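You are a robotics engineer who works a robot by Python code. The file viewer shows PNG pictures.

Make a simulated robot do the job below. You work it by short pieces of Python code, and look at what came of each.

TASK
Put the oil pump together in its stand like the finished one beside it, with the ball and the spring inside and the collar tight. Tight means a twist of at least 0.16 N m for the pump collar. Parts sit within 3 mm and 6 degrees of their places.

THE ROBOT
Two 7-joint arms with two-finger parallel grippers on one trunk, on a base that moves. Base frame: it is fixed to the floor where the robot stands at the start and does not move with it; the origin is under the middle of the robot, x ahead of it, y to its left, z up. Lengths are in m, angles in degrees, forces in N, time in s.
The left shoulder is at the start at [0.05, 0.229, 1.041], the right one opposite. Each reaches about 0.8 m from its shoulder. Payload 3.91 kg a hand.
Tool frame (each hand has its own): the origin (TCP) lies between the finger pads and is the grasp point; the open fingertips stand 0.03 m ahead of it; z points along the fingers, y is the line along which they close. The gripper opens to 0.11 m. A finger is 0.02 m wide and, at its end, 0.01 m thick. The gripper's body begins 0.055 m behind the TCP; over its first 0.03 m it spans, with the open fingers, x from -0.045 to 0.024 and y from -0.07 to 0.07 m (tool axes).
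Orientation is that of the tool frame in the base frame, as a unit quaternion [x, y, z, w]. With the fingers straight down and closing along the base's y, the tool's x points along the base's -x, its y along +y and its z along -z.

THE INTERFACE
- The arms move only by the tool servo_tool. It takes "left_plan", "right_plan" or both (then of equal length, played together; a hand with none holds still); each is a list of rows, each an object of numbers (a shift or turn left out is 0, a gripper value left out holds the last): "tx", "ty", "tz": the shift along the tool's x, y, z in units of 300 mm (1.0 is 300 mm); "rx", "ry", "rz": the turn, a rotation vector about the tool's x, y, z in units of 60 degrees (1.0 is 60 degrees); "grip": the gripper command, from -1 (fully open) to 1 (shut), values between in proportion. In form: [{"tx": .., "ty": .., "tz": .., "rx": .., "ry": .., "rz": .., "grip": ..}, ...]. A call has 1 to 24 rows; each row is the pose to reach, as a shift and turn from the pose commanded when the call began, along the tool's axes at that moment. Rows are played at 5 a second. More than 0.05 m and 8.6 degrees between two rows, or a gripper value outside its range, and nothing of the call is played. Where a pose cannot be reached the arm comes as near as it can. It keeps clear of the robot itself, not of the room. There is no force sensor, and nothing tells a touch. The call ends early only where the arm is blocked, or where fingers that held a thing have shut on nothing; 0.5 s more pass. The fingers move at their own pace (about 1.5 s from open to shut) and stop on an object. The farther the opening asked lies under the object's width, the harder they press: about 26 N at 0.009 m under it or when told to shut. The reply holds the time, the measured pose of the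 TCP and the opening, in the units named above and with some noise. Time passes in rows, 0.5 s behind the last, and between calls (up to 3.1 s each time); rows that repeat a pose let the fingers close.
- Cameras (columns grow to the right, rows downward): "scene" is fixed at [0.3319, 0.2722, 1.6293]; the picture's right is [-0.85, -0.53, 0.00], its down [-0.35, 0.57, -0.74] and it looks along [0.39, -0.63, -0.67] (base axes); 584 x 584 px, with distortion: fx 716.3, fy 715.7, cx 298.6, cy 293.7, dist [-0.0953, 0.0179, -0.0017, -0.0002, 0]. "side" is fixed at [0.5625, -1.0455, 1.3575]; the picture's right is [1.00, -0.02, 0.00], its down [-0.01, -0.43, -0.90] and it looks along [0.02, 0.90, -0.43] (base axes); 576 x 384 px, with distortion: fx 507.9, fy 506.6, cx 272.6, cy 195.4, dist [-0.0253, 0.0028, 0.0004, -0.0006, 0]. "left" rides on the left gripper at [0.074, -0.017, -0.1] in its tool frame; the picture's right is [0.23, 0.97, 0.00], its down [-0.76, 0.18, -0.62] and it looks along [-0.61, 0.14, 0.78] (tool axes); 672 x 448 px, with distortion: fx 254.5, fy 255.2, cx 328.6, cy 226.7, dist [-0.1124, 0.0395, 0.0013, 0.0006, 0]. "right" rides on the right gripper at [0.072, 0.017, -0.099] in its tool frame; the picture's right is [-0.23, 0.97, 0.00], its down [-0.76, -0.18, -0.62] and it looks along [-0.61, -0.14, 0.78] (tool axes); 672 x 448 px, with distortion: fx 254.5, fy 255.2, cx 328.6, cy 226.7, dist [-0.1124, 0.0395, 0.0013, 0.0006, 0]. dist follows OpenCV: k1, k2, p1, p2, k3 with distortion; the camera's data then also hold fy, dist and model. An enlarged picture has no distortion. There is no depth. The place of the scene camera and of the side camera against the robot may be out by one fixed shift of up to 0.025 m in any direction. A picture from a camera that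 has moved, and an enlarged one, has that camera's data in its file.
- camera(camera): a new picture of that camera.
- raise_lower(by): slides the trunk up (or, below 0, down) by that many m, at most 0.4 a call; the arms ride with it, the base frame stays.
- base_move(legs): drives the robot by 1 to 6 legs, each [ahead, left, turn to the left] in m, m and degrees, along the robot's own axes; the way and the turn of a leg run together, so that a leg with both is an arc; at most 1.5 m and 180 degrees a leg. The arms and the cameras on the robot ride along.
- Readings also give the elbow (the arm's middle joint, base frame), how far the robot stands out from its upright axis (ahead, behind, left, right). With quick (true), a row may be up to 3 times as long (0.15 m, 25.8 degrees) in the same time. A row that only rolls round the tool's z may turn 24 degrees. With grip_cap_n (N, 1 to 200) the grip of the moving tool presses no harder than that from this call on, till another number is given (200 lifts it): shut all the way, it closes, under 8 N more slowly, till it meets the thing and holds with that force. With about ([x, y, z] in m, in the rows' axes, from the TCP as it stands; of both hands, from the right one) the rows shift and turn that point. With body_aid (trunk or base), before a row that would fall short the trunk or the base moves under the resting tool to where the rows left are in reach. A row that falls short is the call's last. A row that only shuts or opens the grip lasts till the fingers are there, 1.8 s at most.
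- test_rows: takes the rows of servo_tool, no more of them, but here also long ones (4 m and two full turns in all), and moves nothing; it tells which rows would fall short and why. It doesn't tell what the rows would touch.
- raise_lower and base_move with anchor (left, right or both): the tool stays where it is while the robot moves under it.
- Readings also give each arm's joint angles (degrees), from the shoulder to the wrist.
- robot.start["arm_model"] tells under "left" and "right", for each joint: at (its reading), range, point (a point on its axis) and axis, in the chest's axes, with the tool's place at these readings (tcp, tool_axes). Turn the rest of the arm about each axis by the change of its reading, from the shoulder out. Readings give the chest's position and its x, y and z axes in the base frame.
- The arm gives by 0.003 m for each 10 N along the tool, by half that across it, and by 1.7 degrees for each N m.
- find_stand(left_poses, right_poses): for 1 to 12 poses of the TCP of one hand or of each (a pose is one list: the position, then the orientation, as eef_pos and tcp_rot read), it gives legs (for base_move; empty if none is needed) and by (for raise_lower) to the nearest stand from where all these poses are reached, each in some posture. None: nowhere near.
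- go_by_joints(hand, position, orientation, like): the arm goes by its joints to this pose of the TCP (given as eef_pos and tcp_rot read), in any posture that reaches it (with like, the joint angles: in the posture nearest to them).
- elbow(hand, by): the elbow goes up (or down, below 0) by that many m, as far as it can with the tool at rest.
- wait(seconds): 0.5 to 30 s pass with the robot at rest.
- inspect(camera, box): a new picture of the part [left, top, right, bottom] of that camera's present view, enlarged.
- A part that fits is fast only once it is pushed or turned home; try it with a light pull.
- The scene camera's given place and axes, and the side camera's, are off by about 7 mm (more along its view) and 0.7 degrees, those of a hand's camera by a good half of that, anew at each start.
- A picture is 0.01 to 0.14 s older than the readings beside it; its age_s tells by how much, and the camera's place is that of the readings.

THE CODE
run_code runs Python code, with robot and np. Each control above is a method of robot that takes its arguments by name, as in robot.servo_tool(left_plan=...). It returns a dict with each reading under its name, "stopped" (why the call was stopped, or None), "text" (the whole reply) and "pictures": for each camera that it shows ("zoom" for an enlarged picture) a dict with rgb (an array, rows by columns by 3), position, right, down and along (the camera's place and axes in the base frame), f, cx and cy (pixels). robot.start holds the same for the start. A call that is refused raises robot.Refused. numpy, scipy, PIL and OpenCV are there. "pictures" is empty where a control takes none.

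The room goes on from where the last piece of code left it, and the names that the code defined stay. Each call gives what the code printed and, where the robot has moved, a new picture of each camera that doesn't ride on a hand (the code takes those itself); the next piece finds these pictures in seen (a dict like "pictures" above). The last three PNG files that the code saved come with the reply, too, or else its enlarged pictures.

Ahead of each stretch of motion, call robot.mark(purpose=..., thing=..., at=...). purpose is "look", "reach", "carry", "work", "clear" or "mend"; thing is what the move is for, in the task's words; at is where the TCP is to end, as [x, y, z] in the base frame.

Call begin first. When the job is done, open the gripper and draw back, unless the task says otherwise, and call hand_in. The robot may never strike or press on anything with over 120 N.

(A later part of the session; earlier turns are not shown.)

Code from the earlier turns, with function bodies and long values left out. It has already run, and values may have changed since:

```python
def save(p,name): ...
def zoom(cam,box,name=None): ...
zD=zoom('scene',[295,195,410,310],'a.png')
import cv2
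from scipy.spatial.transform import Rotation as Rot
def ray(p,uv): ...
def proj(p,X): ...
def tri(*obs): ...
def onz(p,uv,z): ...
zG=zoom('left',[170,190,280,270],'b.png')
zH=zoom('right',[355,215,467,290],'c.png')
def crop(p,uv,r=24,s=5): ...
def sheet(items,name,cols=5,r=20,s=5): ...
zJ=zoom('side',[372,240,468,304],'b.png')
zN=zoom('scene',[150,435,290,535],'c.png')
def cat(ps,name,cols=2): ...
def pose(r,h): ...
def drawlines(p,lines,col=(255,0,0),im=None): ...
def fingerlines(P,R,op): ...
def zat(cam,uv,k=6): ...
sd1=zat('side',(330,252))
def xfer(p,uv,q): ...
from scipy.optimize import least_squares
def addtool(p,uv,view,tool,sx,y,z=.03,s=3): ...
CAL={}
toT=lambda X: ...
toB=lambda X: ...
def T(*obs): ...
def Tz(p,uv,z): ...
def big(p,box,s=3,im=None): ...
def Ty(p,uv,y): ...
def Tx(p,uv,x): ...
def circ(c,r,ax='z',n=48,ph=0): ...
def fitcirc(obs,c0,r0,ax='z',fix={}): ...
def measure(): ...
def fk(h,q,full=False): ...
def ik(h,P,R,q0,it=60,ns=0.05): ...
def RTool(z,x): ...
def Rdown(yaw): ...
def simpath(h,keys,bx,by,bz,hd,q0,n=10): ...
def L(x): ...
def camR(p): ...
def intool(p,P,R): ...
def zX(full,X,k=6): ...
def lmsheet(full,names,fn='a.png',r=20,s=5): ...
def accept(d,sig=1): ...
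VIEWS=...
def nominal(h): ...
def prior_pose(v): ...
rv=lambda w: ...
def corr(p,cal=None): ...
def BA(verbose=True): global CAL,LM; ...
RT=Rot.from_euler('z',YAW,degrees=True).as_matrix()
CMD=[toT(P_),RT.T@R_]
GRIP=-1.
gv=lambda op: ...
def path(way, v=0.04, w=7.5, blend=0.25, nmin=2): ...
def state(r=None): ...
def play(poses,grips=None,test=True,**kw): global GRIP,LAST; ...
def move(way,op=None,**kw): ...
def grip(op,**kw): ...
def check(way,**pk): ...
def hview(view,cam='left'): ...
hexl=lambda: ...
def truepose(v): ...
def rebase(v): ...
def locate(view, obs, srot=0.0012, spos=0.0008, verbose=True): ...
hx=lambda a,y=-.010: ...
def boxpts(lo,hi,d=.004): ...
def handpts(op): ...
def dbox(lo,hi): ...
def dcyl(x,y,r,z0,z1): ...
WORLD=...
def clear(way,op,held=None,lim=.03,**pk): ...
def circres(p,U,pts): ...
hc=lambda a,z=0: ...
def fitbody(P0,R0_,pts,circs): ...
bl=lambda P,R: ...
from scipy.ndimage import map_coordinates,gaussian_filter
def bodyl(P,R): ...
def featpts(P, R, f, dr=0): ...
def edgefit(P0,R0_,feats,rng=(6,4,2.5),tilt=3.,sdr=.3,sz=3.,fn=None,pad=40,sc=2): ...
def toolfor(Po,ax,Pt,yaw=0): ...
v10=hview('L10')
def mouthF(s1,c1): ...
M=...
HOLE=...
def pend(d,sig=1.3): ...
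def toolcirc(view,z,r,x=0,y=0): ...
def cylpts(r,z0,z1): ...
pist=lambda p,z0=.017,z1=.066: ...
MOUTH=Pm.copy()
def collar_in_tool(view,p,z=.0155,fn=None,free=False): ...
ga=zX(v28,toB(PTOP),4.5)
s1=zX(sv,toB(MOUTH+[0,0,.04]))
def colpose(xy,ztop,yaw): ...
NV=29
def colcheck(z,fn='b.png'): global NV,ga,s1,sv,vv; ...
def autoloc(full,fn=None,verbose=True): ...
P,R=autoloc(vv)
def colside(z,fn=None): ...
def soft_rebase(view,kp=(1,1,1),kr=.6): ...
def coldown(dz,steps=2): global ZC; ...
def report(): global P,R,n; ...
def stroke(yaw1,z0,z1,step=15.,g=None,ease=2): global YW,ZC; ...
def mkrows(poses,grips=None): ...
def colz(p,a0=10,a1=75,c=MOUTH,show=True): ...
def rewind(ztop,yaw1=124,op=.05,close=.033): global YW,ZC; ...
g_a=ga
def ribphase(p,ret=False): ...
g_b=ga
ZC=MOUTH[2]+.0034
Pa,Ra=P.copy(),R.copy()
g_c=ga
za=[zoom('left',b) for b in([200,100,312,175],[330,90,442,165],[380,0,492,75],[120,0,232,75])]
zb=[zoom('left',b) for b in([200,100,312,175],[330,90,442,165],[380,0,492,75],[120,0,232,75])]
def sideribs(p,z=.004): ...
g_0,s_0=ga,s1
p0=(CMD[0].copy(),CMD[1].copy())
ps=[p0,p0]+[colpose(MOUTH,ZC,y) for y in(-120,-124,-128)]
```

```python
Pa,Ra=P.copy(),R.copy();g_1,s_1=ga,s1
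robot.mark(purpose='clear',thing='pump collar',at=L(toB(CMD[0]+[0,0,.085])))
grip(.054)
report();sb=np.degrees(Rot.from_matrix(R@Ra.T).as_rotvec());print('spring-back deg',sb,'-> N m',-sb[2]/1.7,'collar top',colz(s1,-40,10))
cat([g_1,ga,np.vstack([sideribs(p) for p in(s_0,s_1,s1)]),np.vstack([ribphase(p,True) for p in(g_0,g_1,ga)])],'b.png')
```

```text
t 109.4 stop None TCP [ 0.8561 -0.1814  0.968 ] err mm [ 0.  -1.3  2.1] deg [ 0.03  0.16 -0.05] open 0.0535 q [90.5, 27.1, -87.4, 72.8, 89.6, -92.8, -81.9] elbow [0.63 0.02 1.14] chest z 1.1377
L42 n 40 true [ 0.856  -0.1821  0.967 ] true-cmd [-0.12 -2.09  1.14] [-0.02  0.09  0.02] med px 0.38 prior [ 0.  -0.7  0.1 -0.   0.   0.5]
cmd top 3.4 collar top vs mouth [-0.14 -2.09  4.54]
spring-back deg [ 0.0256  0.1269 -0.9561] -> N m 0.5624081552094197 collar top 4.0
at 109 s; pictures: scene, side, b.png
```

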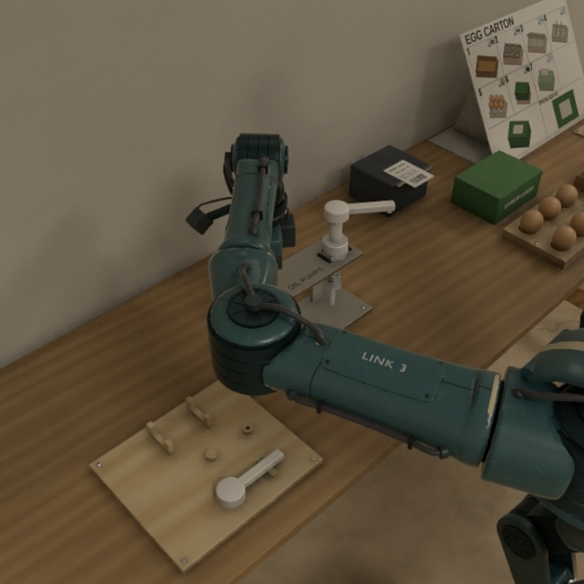

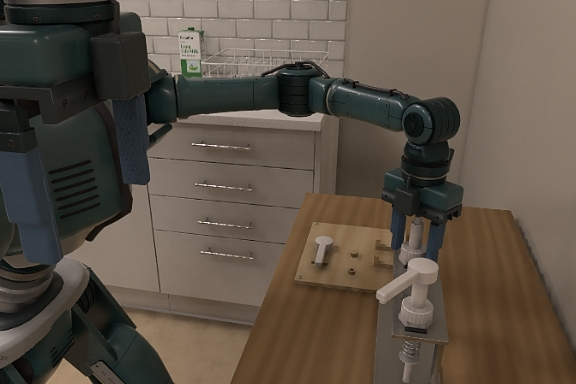

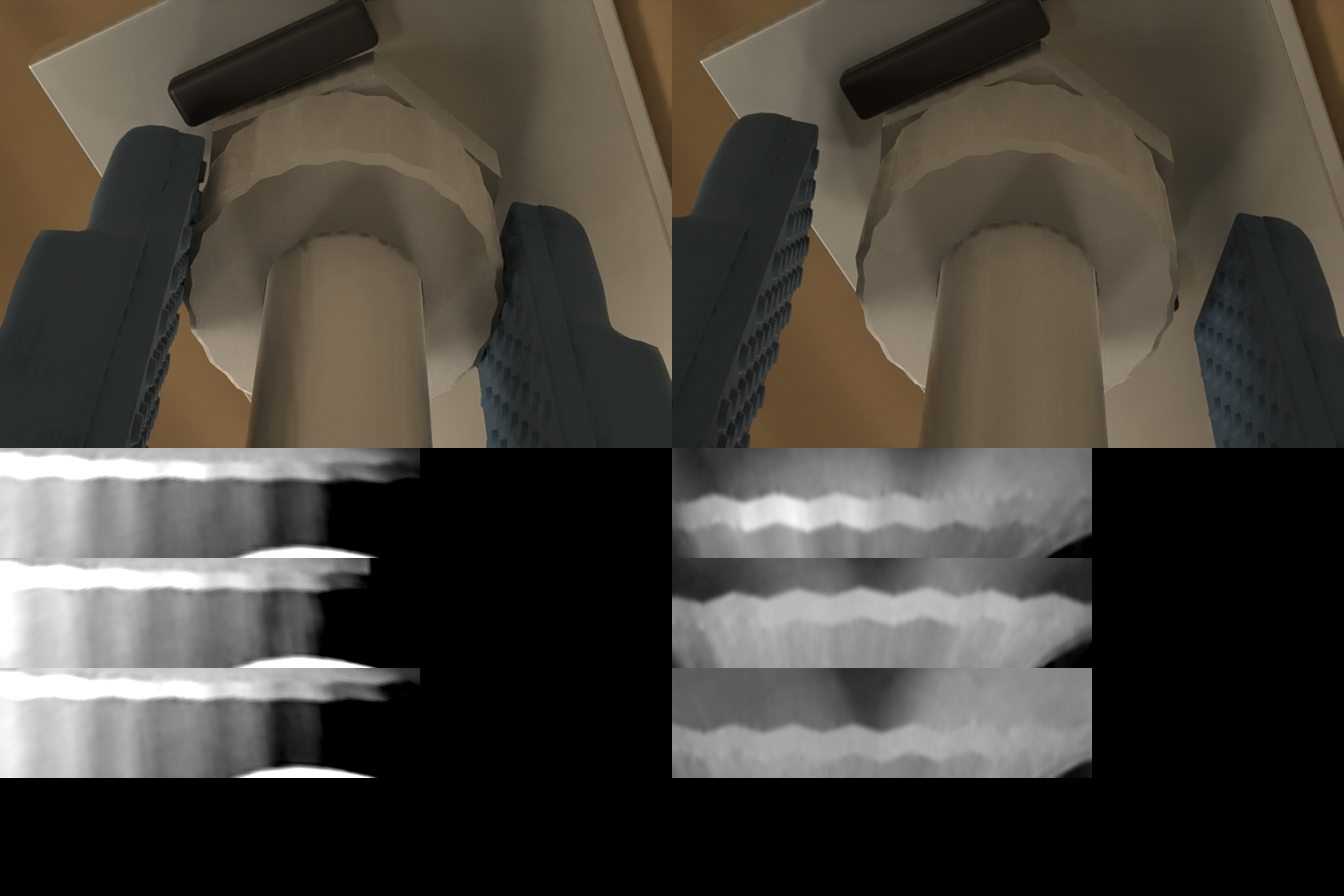

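```python
def linefit(p,a,b,r_=4):
    im=gaussian_filter(np.asarray(p['rgb'],float),(.8,.8,0));a=np.array(a,float);b=np.array(b,float);t=(b-a)/np.linalg.norm(b-a);nn=np.array([-t[1],t[0]]);s=np.arange(-r_,r_,.1)
    u=a+np.linspace(0,1,40)[:,None]*(b-a);pts=u[:,None]+nn*s[None,:,None]
    samp=lambda q: np.stack([map_coordinates(im[...,c],[q[...,1],q[...,0]],order=1,mode='nearest') for c in range(3)],-1)
    e=s[np.linalg.norm(samp(pts+nn)-samp(pts-nn),axis=-1).argmax(1)]
    x=least_squares(lambda x:x[0]+(x[1]-x[0])*np.linspace(0,1,40)-e,[0,0],loss='soft_l1',f_scale=.3).x
    return a+nn*x[0],b+nn*x[1]
def edgedir(p,a,b,z):
    a,b=linefit(p,a,b);d=toT(onz(corr(p),b,z)-onz(corr(p),a,z));return round(float(np.degrees(np.arctan2(d[1],d[0]))),2)
print('finished',edgedir(zD,(280,44),(480,30),1.011),edgedir(zD,(285,97),(460,85),1.001),edgedir(zJ,(222,177),(45,295),1.011),edgedir(zJ,(275,241),(100,362),1.001))
print('tray',edgedir(zN,(378,253),(520,147),.825),edgedir(zN,(408,292),(548,182),.815),edgedir(zH,(195,242),(350,243),.825))
Ph,_=edgefit(np.r_[M['head top'][:2],.825],np.eye(3),[('arc',zN,.0185,0,-180,100),('arc',sd1,.0185,0,50,310),('arc',zG,.0185,0,-150,150)],rng=(4,3,2),tilt=.01,fn='a.png')
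Pd,_=edgefit(M['headD top'][:3],np.eye(3),[('arc',zD,.0185,0,-220,70),('arc',zJ,.0185,0,0,260)],rng=(4,3,2),tilt=.01)
big(v10,(0,130,130,280),6).save('b.png')
```

```text
finished -124.89 -125.34 -125.04 -125.07
tray -90.06 -89.97 90.5
fit [0.6917 0.025  0.8259] axis [ 0. -0.  1.] dr {0.0185: 0.04} rms [0.05, 0.04, 0.18]
fit [ 0.8567 -0.3303  1.0119] axis [-0.  0.  1.] dr {0.0185: 0.03} rms [0.01, 0.2]
at 109 s; pictures: a.png, b.png
```

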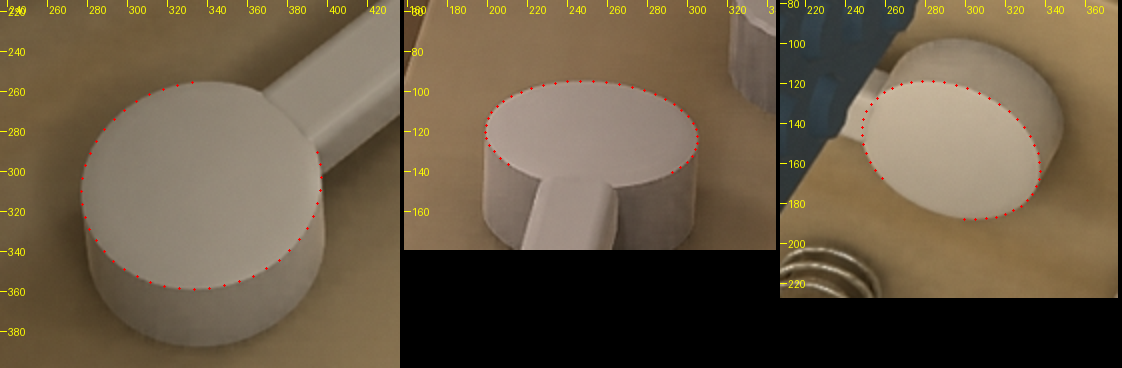

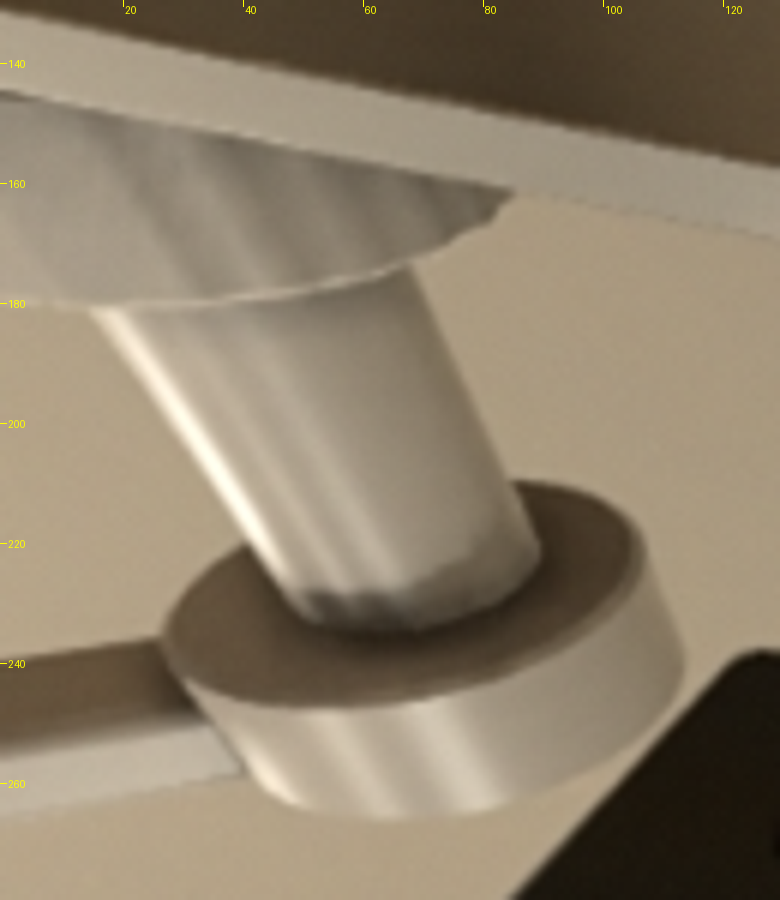

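```python
HEAD=Ph.copy();Rhd=Rdown(-90);Phd=HEAD+[0,0,.0155]
CMD[0]=CMD[0]+[0,-.001,.0005]
w0=(CMD[0]+[0,0,.083],CMD[1].copy())
robot.mark(purpose='clear',thing='pump collar',at=L(toB(w0[0])))
move([w0],op=.054,v=.028)
way=[(np.array([.80,-.10,1.045]),Rdown(-115)),(Phd+[0,0,.07],Rhd),(Phd+[0,0,.0005],Rhd)]
clear(way,.054)
robot.mark(purpose='reach',thing='pump head',at=L(toB(Phd)))
move(way,op=.054,v=.024)
v43=hview('L43');ga=zX(v43,toB(HEAD),4.5)
sv=hview(None,'side');cv=hview(None,'scene');s1=zX(sv,toB(MOUTH+[0,0,.025]));c1=zX(cv,toB(MOUTH+[0,0,-.02]),5);s2=zX(sv,toB(HEAD))
cat([ga,v43,s1,c1],'b.png');lmsheet(v43,['T++','T-+','T--','T+-'],r=50,s=2)
```

```text
t 110.8 stop None TCP [ 0.8565 -0.1803  1.0481] err mm [ 0.4  0.8 -1.3] deg [ 0.03  0.16 -0.15] open 0.0535 q [98.7, 25.4, -85.4, 69.0, 94.6, -100.5, -83.4] elbow [0.63 0.01 1.18] chest z 1.1372
{'fing-piston': (8.4, 0.13), 'fing-head': (8.3, 0.97), 'fing-spout': (19.3, 0.97), 'fing-tray': (2.9, 1.0), 'fing-table': (13.9, 1.0)}
t 114.9 stop None TCP [0.6913 0.0255 0.8404] err mm [-0.4  0.5 -1.5] deg [-0.07 -0.09 -0.28] open 0.0535 q [77.5, 73.5, -95.8, 110.3, 80.3, -74.5, -51.6] elbow [0.46 0.19 1.11] chest z 1.1392
at 115 s; pictures: scene, side, b.png, a.png
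```

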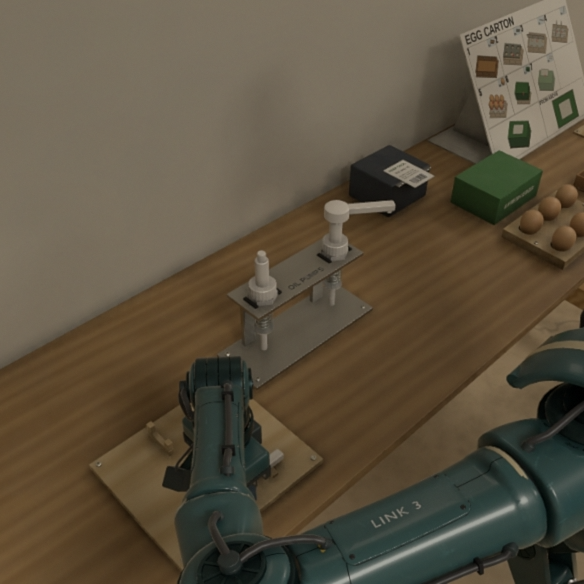

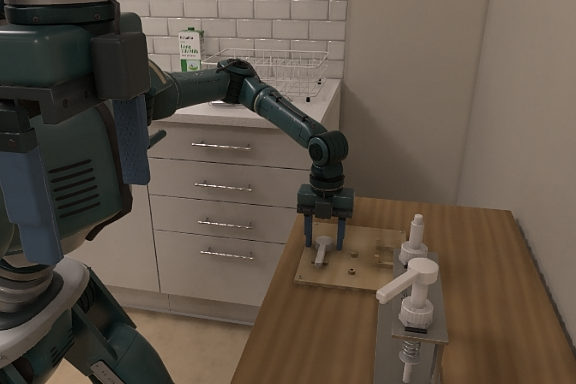

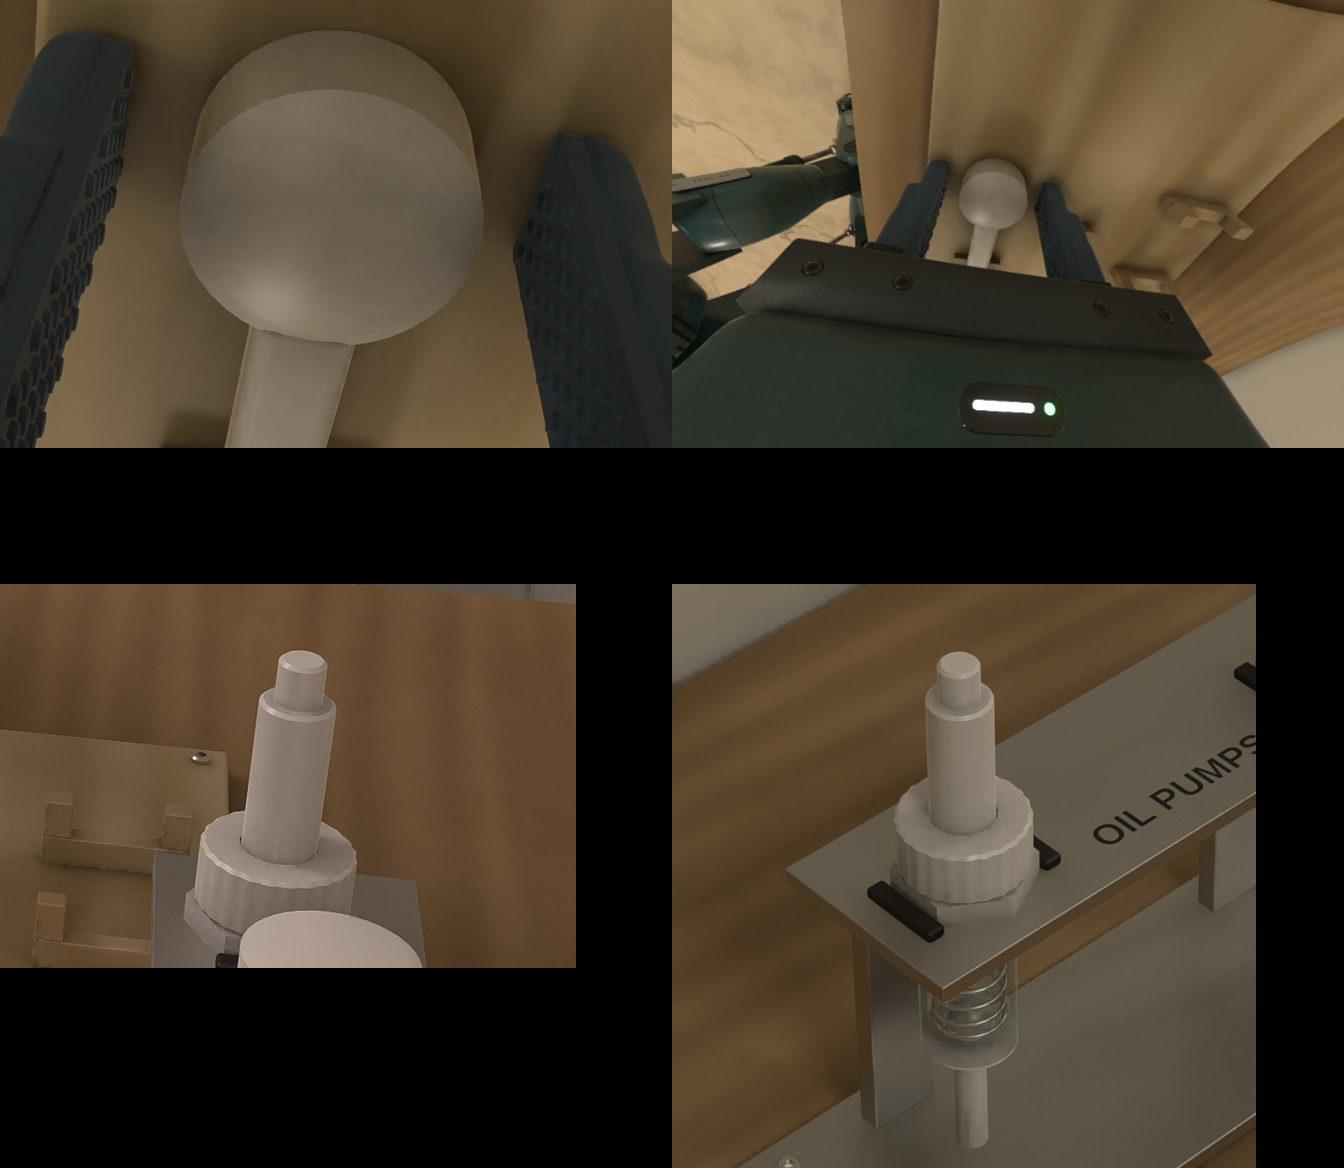

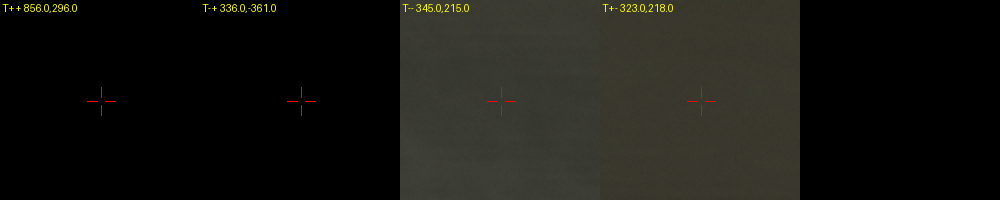

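```python
Pp,Rp=edgefit(np.r_[MOUTH[:2],.9225],np.eye(3),[('cyl',s1,.00967,.042,.068,(1,-1)),('cyl',c1,.00967,.046,.068,(1,-1)),('arc',s1,.00505,.0841,130,230),('arc',c1,.00505,.0841,130,230),('cyl',c1,.006,.079,.082,(1,-1)),('cyl',s1,.006,.078,.082,(1,-1))],rng=(4,3,2),tilt=1,sdr=.1)
PTOP=Pp+Rp[:,2]*.0841;print('piston top',PTOP,(PTOP-MOUTH)*1000,'collar',colz(s1,-50,50),colz(c1,-50,50),colz(zD,-50,50,MOUTH-[-.0005,.1505,0]))
s_ref,c_ref=s1,c1
def head_in_tool(p,fn=None):
    P,R=CAL.get('pose_'+p['view']) or prior_pose(VIEWS[p['view']]);P=toT(P);R=RT.T@R
    X,Rx=edgefit(P+R@[0,0,.015],R@np.diag([1.,-1,-1]),[('arc',p,.01853,0,-70,70),('arc',p,.01853,0,125,150),('arc',p,.01853,0,-150,-125),('arc',p,.01853,-.016,-55,55)],rng=(9,5,3,2),tilt=.3,sdr=.01,fn=fn)
    c=R.T@(X-P);print('head in tool',c*1000);return c
hT=head_in_tool(ga,'a.png')
if np.abs(hT[:2]).max()<.003:
    Pg=CMD[0]+CMD[1]@[hT[0],hT[1],0]*.8
    play([(Pg,Rhd),(Pg,Rhd)],[gv(.047),1.])
    v44=hview('L44');ga=zX(v44,toB(HEAD),4.5);hT=head_in_tool(ga,'b.png')
```

```text
fit [ 0.8567 -0.1799  0.9223] axis [ 0.001  -0.0017  1.    ] dr {0.00505: 0.01, 0.006: 0.06, 0.00967: 0.02} rms [0.01, 0.02, 0.01, 0.03, 0.1, 0.0]
piston top [ 0.8567 -0.18    1.0064] [ 0.5314 -0.2405 59.1773] collar 3.85 4.85 4.55
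fit [0.6911 0.0245 0.8257] axis [0.001  0.0003 1.    ] dr {0.01853: -0.0} rms [0.1, 0.18, 0.11, 0.07]
head in tool [-1.1946 -0.0162 14.6649]
t 115.7 stop None TCP [0.6908 0.0244 0.8417] err mm [-1.   0.3 -0.2] deg [-0.07 -0.09  0.13] open 0.0362 q [77.5, 73.5, -95.6, 110.5, 80.3, -74.7, -50.9] elbow [0.45 0.19 1.11] chest z 1.1392
fit [0.6916 0.0248 0.826 ] axis [ 0.0001 -0.0003  1.    ] dr {0.01853: -0.0} rms [0.25, 0.09, 0.14, 0.11]
head in tool [ 0.1926 -0.1102 15.47  ]
at 116 s; pictures: scene, side, a.png, b.png
```

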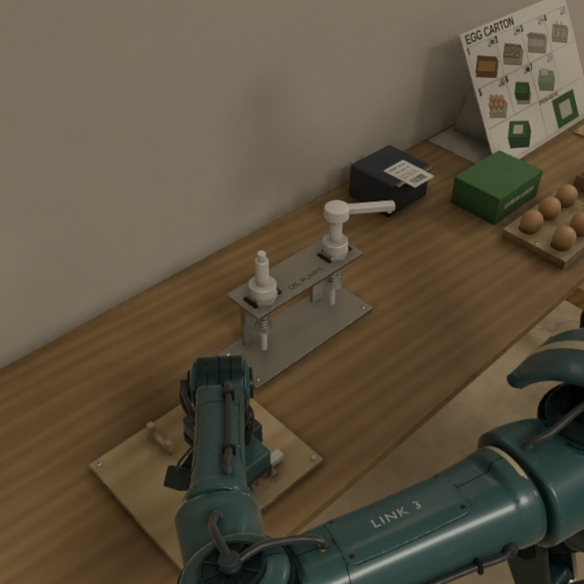

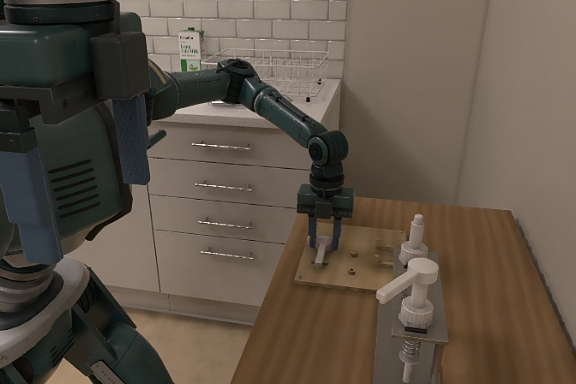

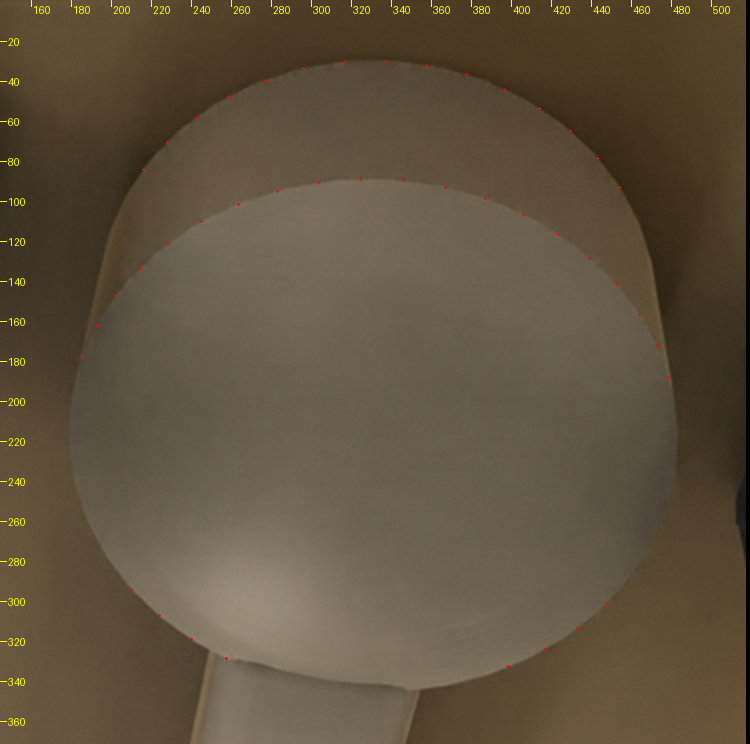

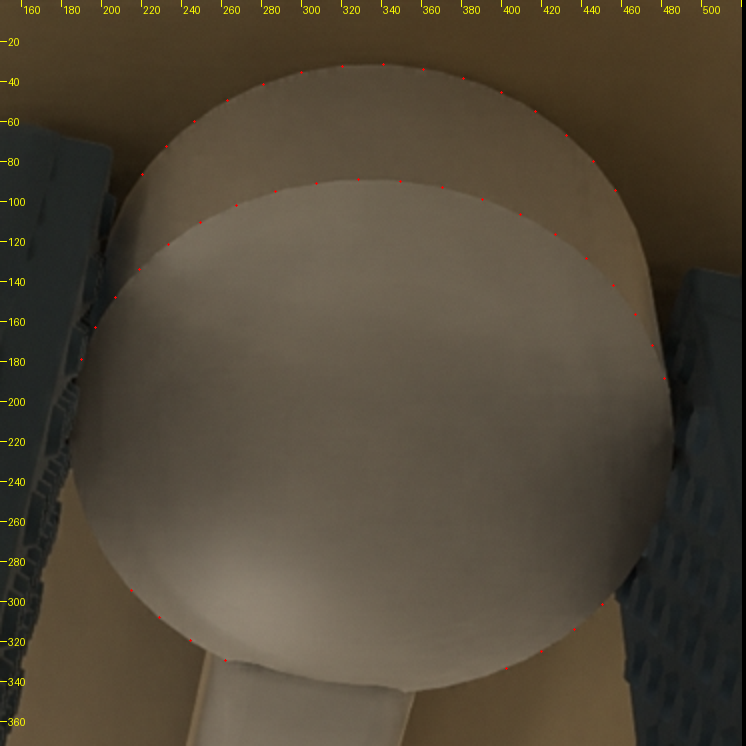

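```python
del WORLD['head'],WORLD['spout']
Rfin=Rdown(-125);Pab=PTOP+[0,0,.0355]
way=[(CMD[0]+[0,0,.07],Rhd),(np.array([.77,-.06,1.035]),Rdown(-115)),(Pab+[0,0,.028],Rfin),(Pab,Rfin)]
clear(way,.036,np.vstack([cylpts(.0185,.0155,.032),boxpts((-.092,-.008,.015),(0,.008,.032))]),v=.02)
robot.mark(purpose='carry',thing='pump head',at=L(toB(PTOP+[0,0,.02])))
move(way,op=0,v=.019)
v45=hview('L45');ga=zX(v45,toB(PTOP+[0,0,.017]),4.5);gb=zX(v45,toB(MOUTH+[0,0,.015]),6)
sv=hview(None,'side');s1=zX(sv,toB(MOUTH+[0,0,.045]))
cat([ga,gb,s1,v45],'b.png');lmsheet(v45,['S++','S-+','T--','T+-'],r=50,s=2)
```

```text
{'fing-table': (16.2, 0.02), 'fing-tray': (5.2, 0.02), 'held-table': (14.2, 0.02), 'held-tray': (3.2, 0.02), 'fing-piston': (6.5, 1.0), 'held-piston': (0.9, 1.0)}
t 121.0 stop None TCP [ 0.8581 -0.1806  1.0421] err mm [ 1.4 -0.6  0.2] deg [ 0.16 -0.03  0.11] open 0.0362 q [97.7, 25.4, -85.4, 69.2, 93.7, -99.9, -80.2] elbow [0.63 0.01 1.18] chest z 1.1392
at 121 s; pictures: scene, side, b.png, a.png
```

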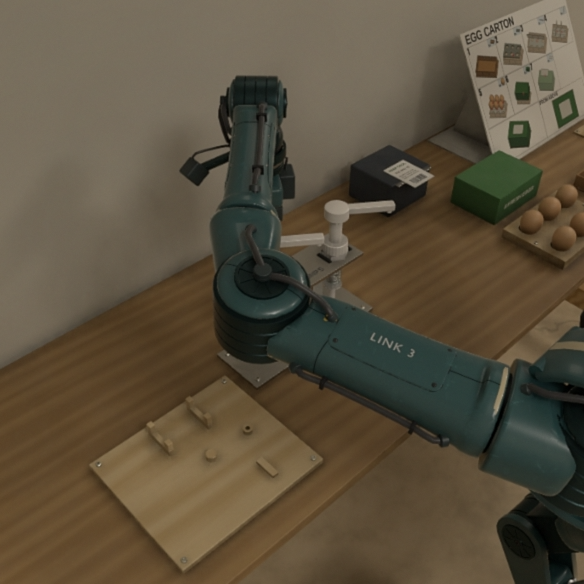

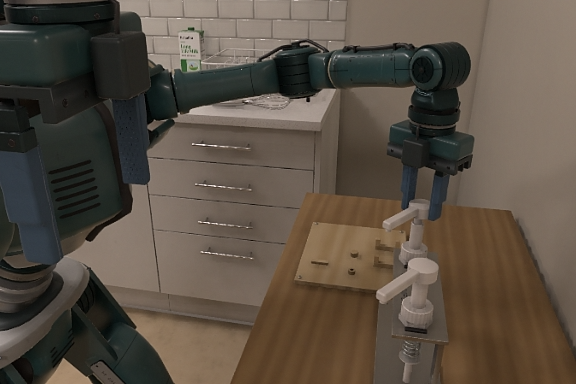

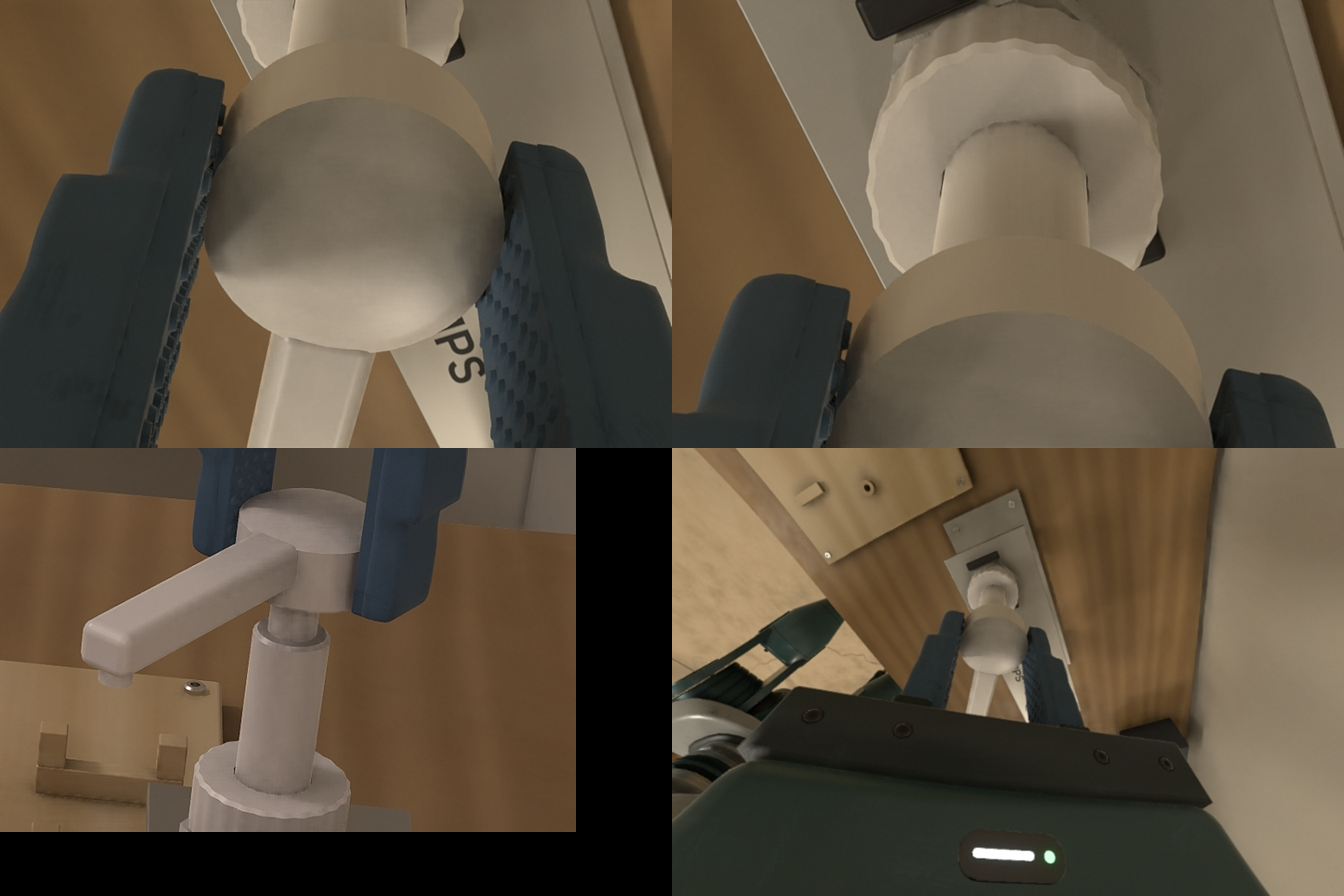

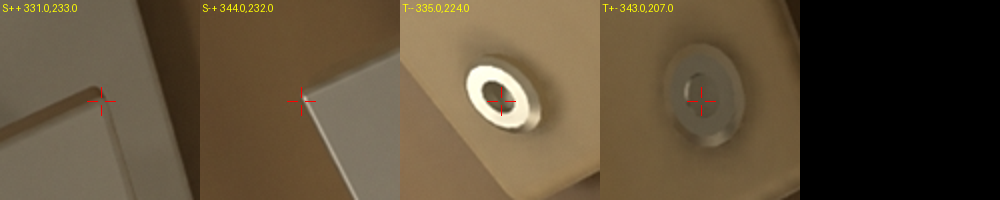

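```python
P,R=locate('L45',pend({'S++':(104,96),'S-+':(303,97),'T--':(498,97),'T+-':(702,94)}))
hT=head_in_tool(ga)
headF=lambda ga,s1:[('arc',ga,.01853,0,-70,70),('arc',ga,.01853,0,125,150),('arc',ga,.01853,0,-150,-125),('arc',ga,.01853,-.016,-55,55),('arc',s1,.01853,0,140,240),('arc',s1,.01853,-.016,-15,40)]
Ph,Rh=edgefit(P+R@hT,np.eye(3),headF(ga,s1),rng=(4,3,2),tilt=1,sdr=.02,fn='a.png')
Pp,Rp=edgefit(PTOP,np.eye(3),[('cyl',s1,.00969,-.042,-.016,(1,-1)),('cyl',gb,.00969,-.051,-.04,(1,-1))],rng=(4,3,2),tilt=.1,sdr=.05,sz=.01,fn='b.png')
print('tool-based',(P+R@hT-PTOP)*1000,'fit',(Ph-PTOP)*1000,'piston',(Pp-PTOP)*1000)
print('spout',edgedir(ga,(268,345),(248,440),Ph[2]-.002),edgedir(ga,(375,360),(349,440),Ph[2]-.002))
```

```text
L45 true [ 0.8584 -0.1807  1.0411] true-cmd [ 1.7  -0.75 -0.73] [ 0.07 -0.01  0.02] res [-0.  -0.1 -0.3 -0.1  0.2 -0.   0.2  0.3 -0.5 -0.2 -0.3 -0.4  0.   0.1]
fit [ 0.8585 -0.1806  1.0255] axis [-0.     -0.0024  1.    ] dr {0.01853: -0.0} rms [0.21, 0.22, 0.31, 0.11]
head in tool [ 0.1416 -0.0883 15.5778]
fit [ 0.8586 -0.1803  1.0261] axis [ 0.0005 -0.0106  0.9999] dr {0.01853: -0.02} rms [0.29, 0.27, 0.45, 0.39, 0.56, 0.72]
fit [ 0.8567 -0.1799  1.0064] axis [ 0.0004 -0.      1.    ] dr {0.00969: -0.03} rms [0.02, 0.2]
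tool-based [ 1.7098 -0.5621 19.1915] fit [ 1.8365 -0.3191 19.7237] piston [-0.0154  0.0777  0.    ]
spout -125.18 -125.16
at 121 s; pictures: a.png, b.png
```

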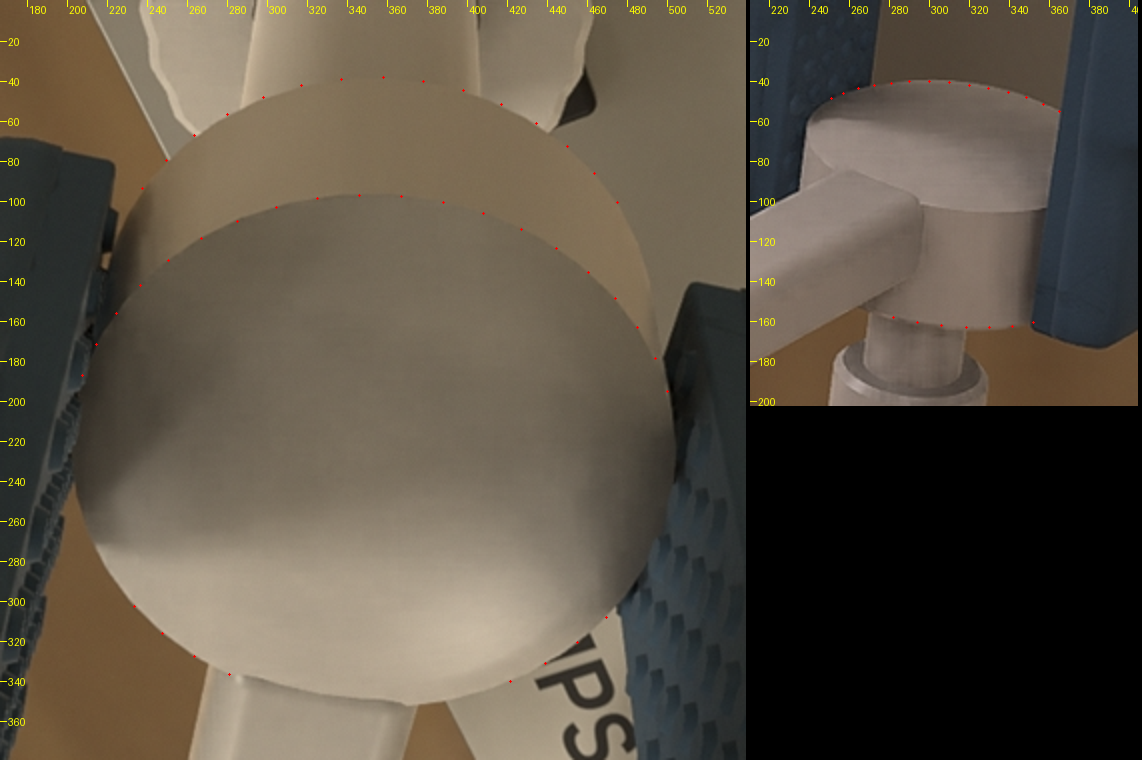

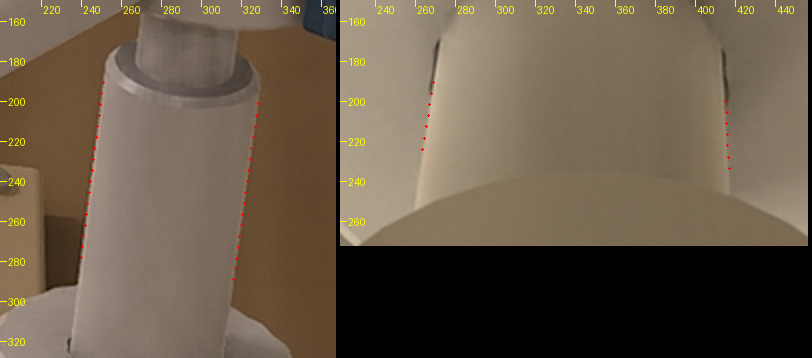

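```python
H0=CMD[0]+[-.00165,.00045,0];HZ0=Ph[2]-.0002   # head top height at H0
ps=[(H0-[0,0,d],Rfin) for d in(.0008,.0022,.004,.006,.008)]
robot.mark(purpose='carry',thing='pump head',at=L(toB(ps[-1][0])))
play(ps,[1.]*len(ps))
def headcheck():
    global NV,vv,ga,s1,sv,Ph,hT,P,R,rr1
    NV=max(NV,50)+1;n=f'L{NV}';vv=hview(n);ga=zoom('left',[245,150,395,250]);ga.update(cam='left',view=n,tool=vv['tool'])
    sv=hview(None,'side');s1=zX(sv,toB(MOUTH+[0,0,.035]))
    P,R=autoloc(vv);hT=head_in_tool(ga);Ph=P+R@hT
    print('head top',Ph.round(4),'vs axis',((Ph-PTOP)[:2]*1000).round(2),'commanded top',round(HZ0+CMD[0][2]-H0[2],4))
    rr1=zX(hview(f'R{NV}','right'),toB(HOLE+[0,0,.01]))
s_a=s1;headcheck()
cat([ga,drawlines(corr(s1),[circ(PTOP-[0,0,.013],.0097)]),rr1],'b.png')
```

```text
t 122.2 stop None TCP [ 0.8563 -0.1784  1.0361] err mm [1.2 1.2 2.2] deg [ 0.06 -0.09 -0.11] open 0.0362 q [97.0, 26.0, -85.4, 70.4, 93.4, -99.4, -79.8] elbow [0.63 0.02 1.18] chest z 1.1392
L51 n 60 true [ 0.8565 -0.1796  1.0356] true-cmd [ 1.37 -0.05  1.77] [-0.03 -0.1   0.02] med px 0.43 prior [-0.5 -0.3  0.  -0.1  0.1  0.3]
fit [ 0.8565 -0.1794  1.0201] axis [-0.0012 -0.0017  1.    ] dr {0.01853: -0.0} rms [0.14, 0.24, 0.18, 0.17]
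head in tool [ 0.1653 -0.0803 15.5324]
head top [ 0.8565 -0.1794  1.0201] vs axis [-0.22  0.57] commanded top 1.0179
at 122 s; pictures: scene, side, b.png
```

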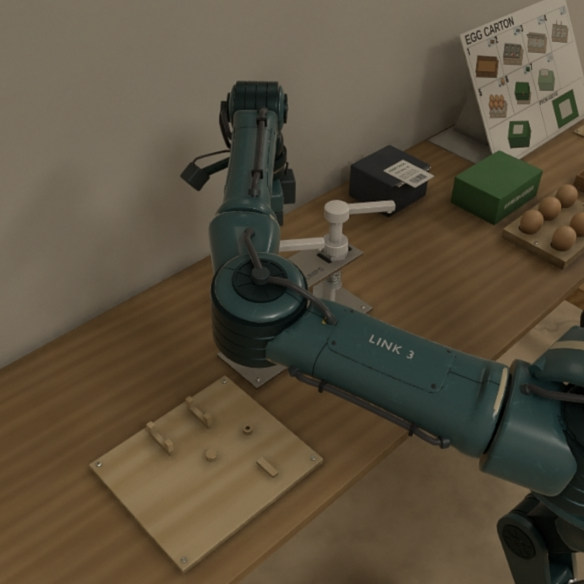

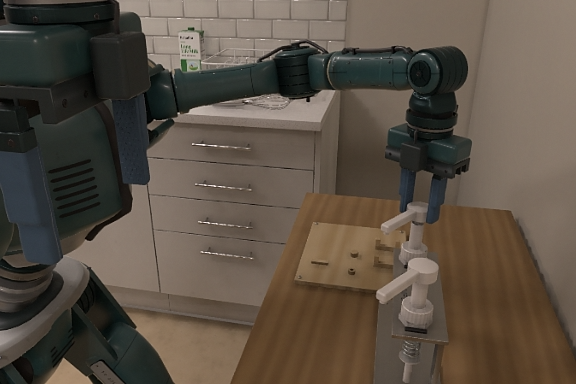

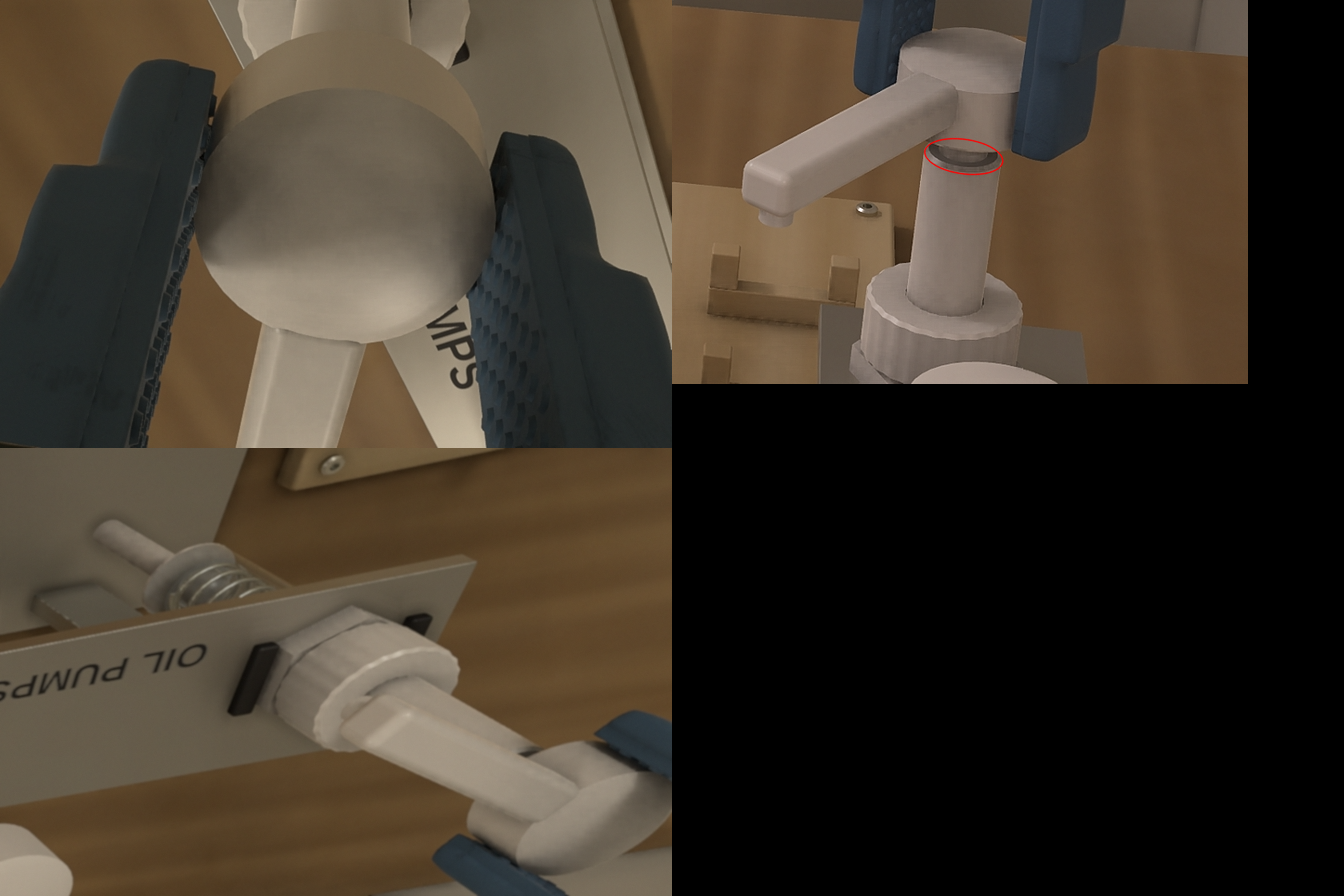

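```python
def headz(zs,dxy=(0,0)):
    H0[:2]+=dxy
    ps=[(H0+[0,0,z-HZ0],Rfin) for z in zs]
    robot.mark(purpose='work',thing='pump head',at=L(toB(ps[-1][0])))
    play(ps,[1.]*len(ps))
def showhead():
    headcheck();X,_=edgefit(np.r_[Ph[:2],Ph[2]+.0004],np.eye(3),[('arc',ga,.01853,0,-70,70),('arc',s1,.01853,0,140,240),('arc',s1,.01853,-.016,-15,40)],rng=(4,3,2),tilt=.3,sdr=.02)
    cat([ga,drawlines(corr(s1),[circ(np.r_[PTOP[:2],1.0119],.0185)]),rr1],'b.png');print('collar',colz(s1,-50,50))
headz([1.016,1.014,1.012,1.0105],(0,-.0003));showhead()
```

```text
t 123.3 stop None TCP [ 0.8544 -0.1802  1.0312] err mm [-0.7 -0.3  4.7] deg [-0.12 -0.22 -0.  ] open 0.0362 q [96.5, 26.5, -85.3, 71.1, 93.0, -98.7, -79.5] elbow [0.63 0.02 1.17] chest z 1.1387
L52 n 60 true [ 0.8537 -0.1808  1.0246] true-cmd [-1.35 -0.95 -1.83] [-0.15 -0.26  0.03] med px 0.21 prior [-1.1 -0.8 -7.6 -0.2  0.1  0.2]
fit [ 0.8539 -0.1806  1.0091] axis [-0.005   0.0018  1.    ] dr {0.01853: -0.0} rms [0.18, 0.2, 0.41, 0.12]
head in tool [ 0.1835 -0.0803 15.488 ]
head top [ 0.8539 -0.1806  1.0092] vs axis [-2.89 -0.65] commanded top 1.0105
fit [ 0.854  -0.1803  1.01  ] axis [0.0001 0.002  1.    ] dr {0.01853: -0.0} rms [0.26, 0.79, 1.0]
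collar 4.05
at 123 s; pictures: scene, side, b.png
```

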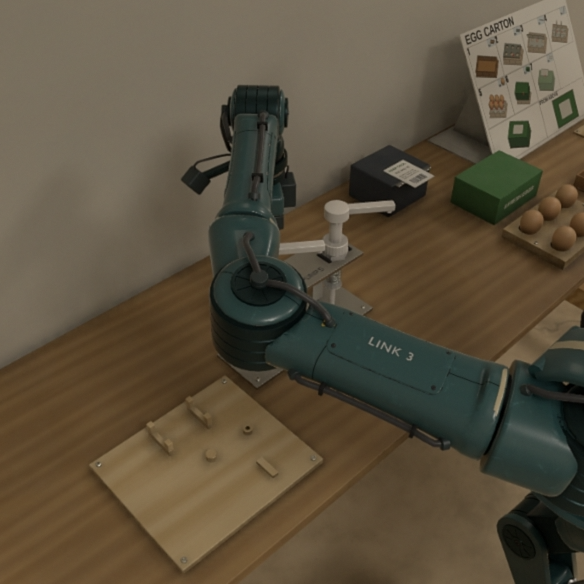

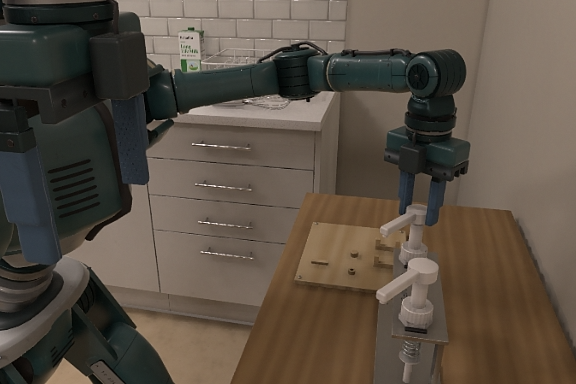

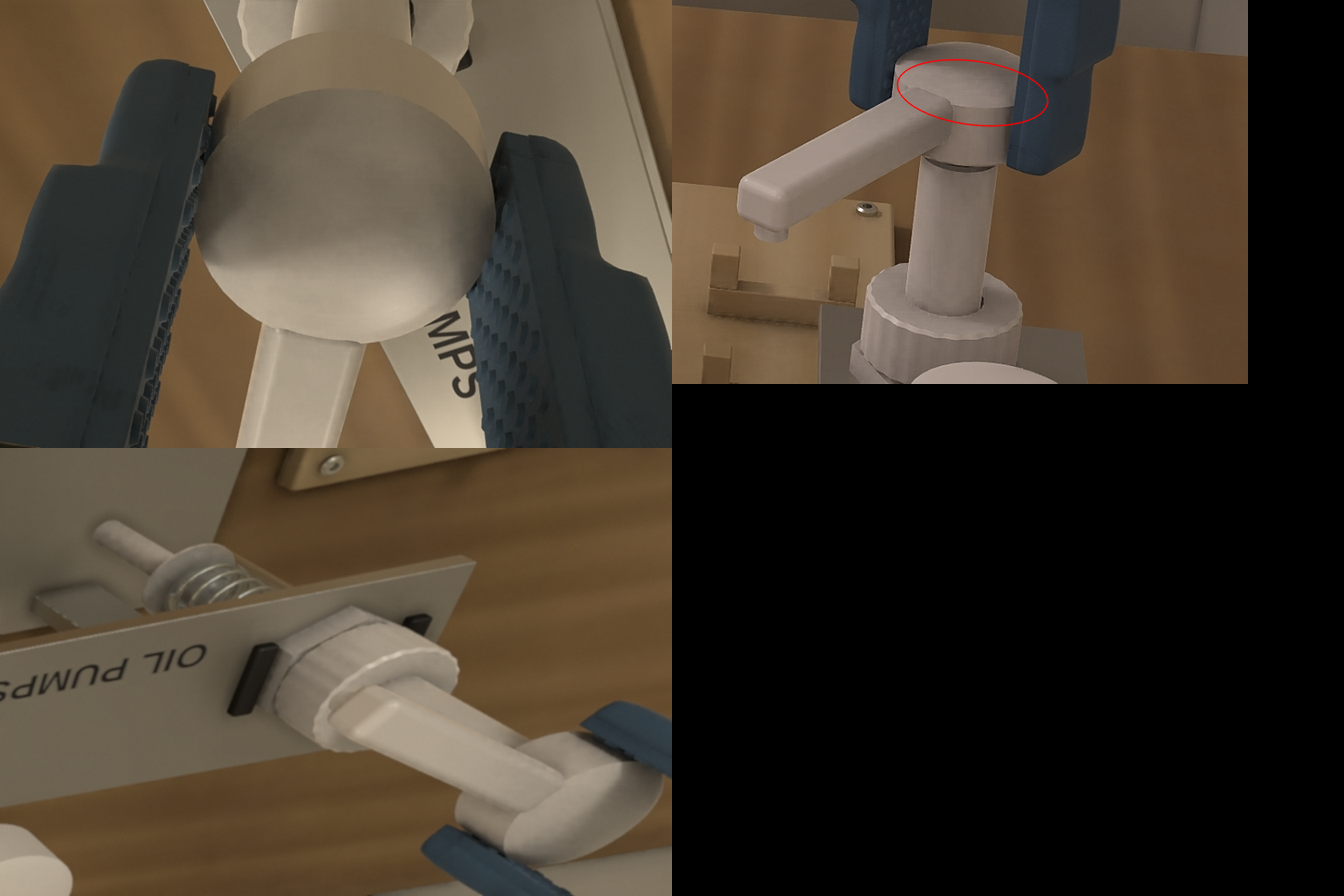

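```python
def headside(p,show=True):
    im=gaussian_filter(np.asarray(p['rgb'],float),(.8,.8,0));best=(0,)
    for z in np.arange(1.000,1.035,.0002):
        for dx in np.arange(-.002,.0021,.00025):
            c=np.r_[PTOP[0]+dx,PTOP[1],z];s=0
            for f in[('arc',p,.01853,0,150,265),('arc',p,.01853,-.016,-10,35),('arc',p,.01853,0,0,35)]:
                X,Tn=featpts(c,np.eye(3),f);q=corr(p);u=proj(q,toB(X));t=proj(q,toB(X+Tn*1e-4))-u;t/=np.linalg.norm(t,axis=1)[:,None];nn=np.stack([-t[:,1],t[:,0]],1)
                sm=lambda q: np.stack([map_coordinates(im[...,k],[q[:,1],q[:,0]],order=1) for k in range(3)],-1)
                s+=np.sqrt(np.linalg.norm(sm(u+nn)-sm(u-nn),axis=1)).sum()
            if s>best[0]: best=(s,round(z,4),round(dx*1000,2))
    return best[1:]
def showhead():
    global NV,vv,ga,s1,sv,hT,rr1
    NV+=1;n=f'L{NV}';vv=hview(n);ga=zoom('left',[245,150,395,250]);ga.update(cam='left',view=n,tool=vv['tool'])
    sv=hview(None,'side');s1=zX(sv,toB(MOUTH+[0,0,.033]));hT=head_in_tool(ga);rr1=zX(hview(f'R{NV}','right'),toB(HOLE+[0,0,.01]))
    print('head top z, dx',headside(s1),'commanded top',round(HZ0+CMD[0][2]-H0[2],4),'collar',colz(s1,-50,50))
    cat([ga,drawlines(corr(s1),[circ(np.r_[PTOP[:2],1.0119],.0185)]),rr1],'b.png')
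headz([1.008,1.0055,1.0035,1.0025],(.0008,0));showhead()
```

```text
t 124.1 stop None TCP [ 0.856  -0.1798  1.0262] err mm [0.1 0.1 7.7] deg [-0.09 -0.48 -0.  ] open 0.0362 q [95.9, 26.5, -85.4, 71.3, 92.6, -98.2, -79.4] elbow [0.64 0.02 1.17] chest z 1.1387
fit [ 0.8562 -0.1792  1.0113] axis [-0.0095  0.0005  1.    ] dr {0.01853: -0.0} rms [0.24, 0.2, 0.5, 0.2]
head in tool [ 0.2178 -0.0697 15.434 ]
head top z, dx (np.float64(1.0116), np.float64(-0.5)) commanded top 1.0025 collar 3.85
at 124 s; pictures: scene, side, b.png
```

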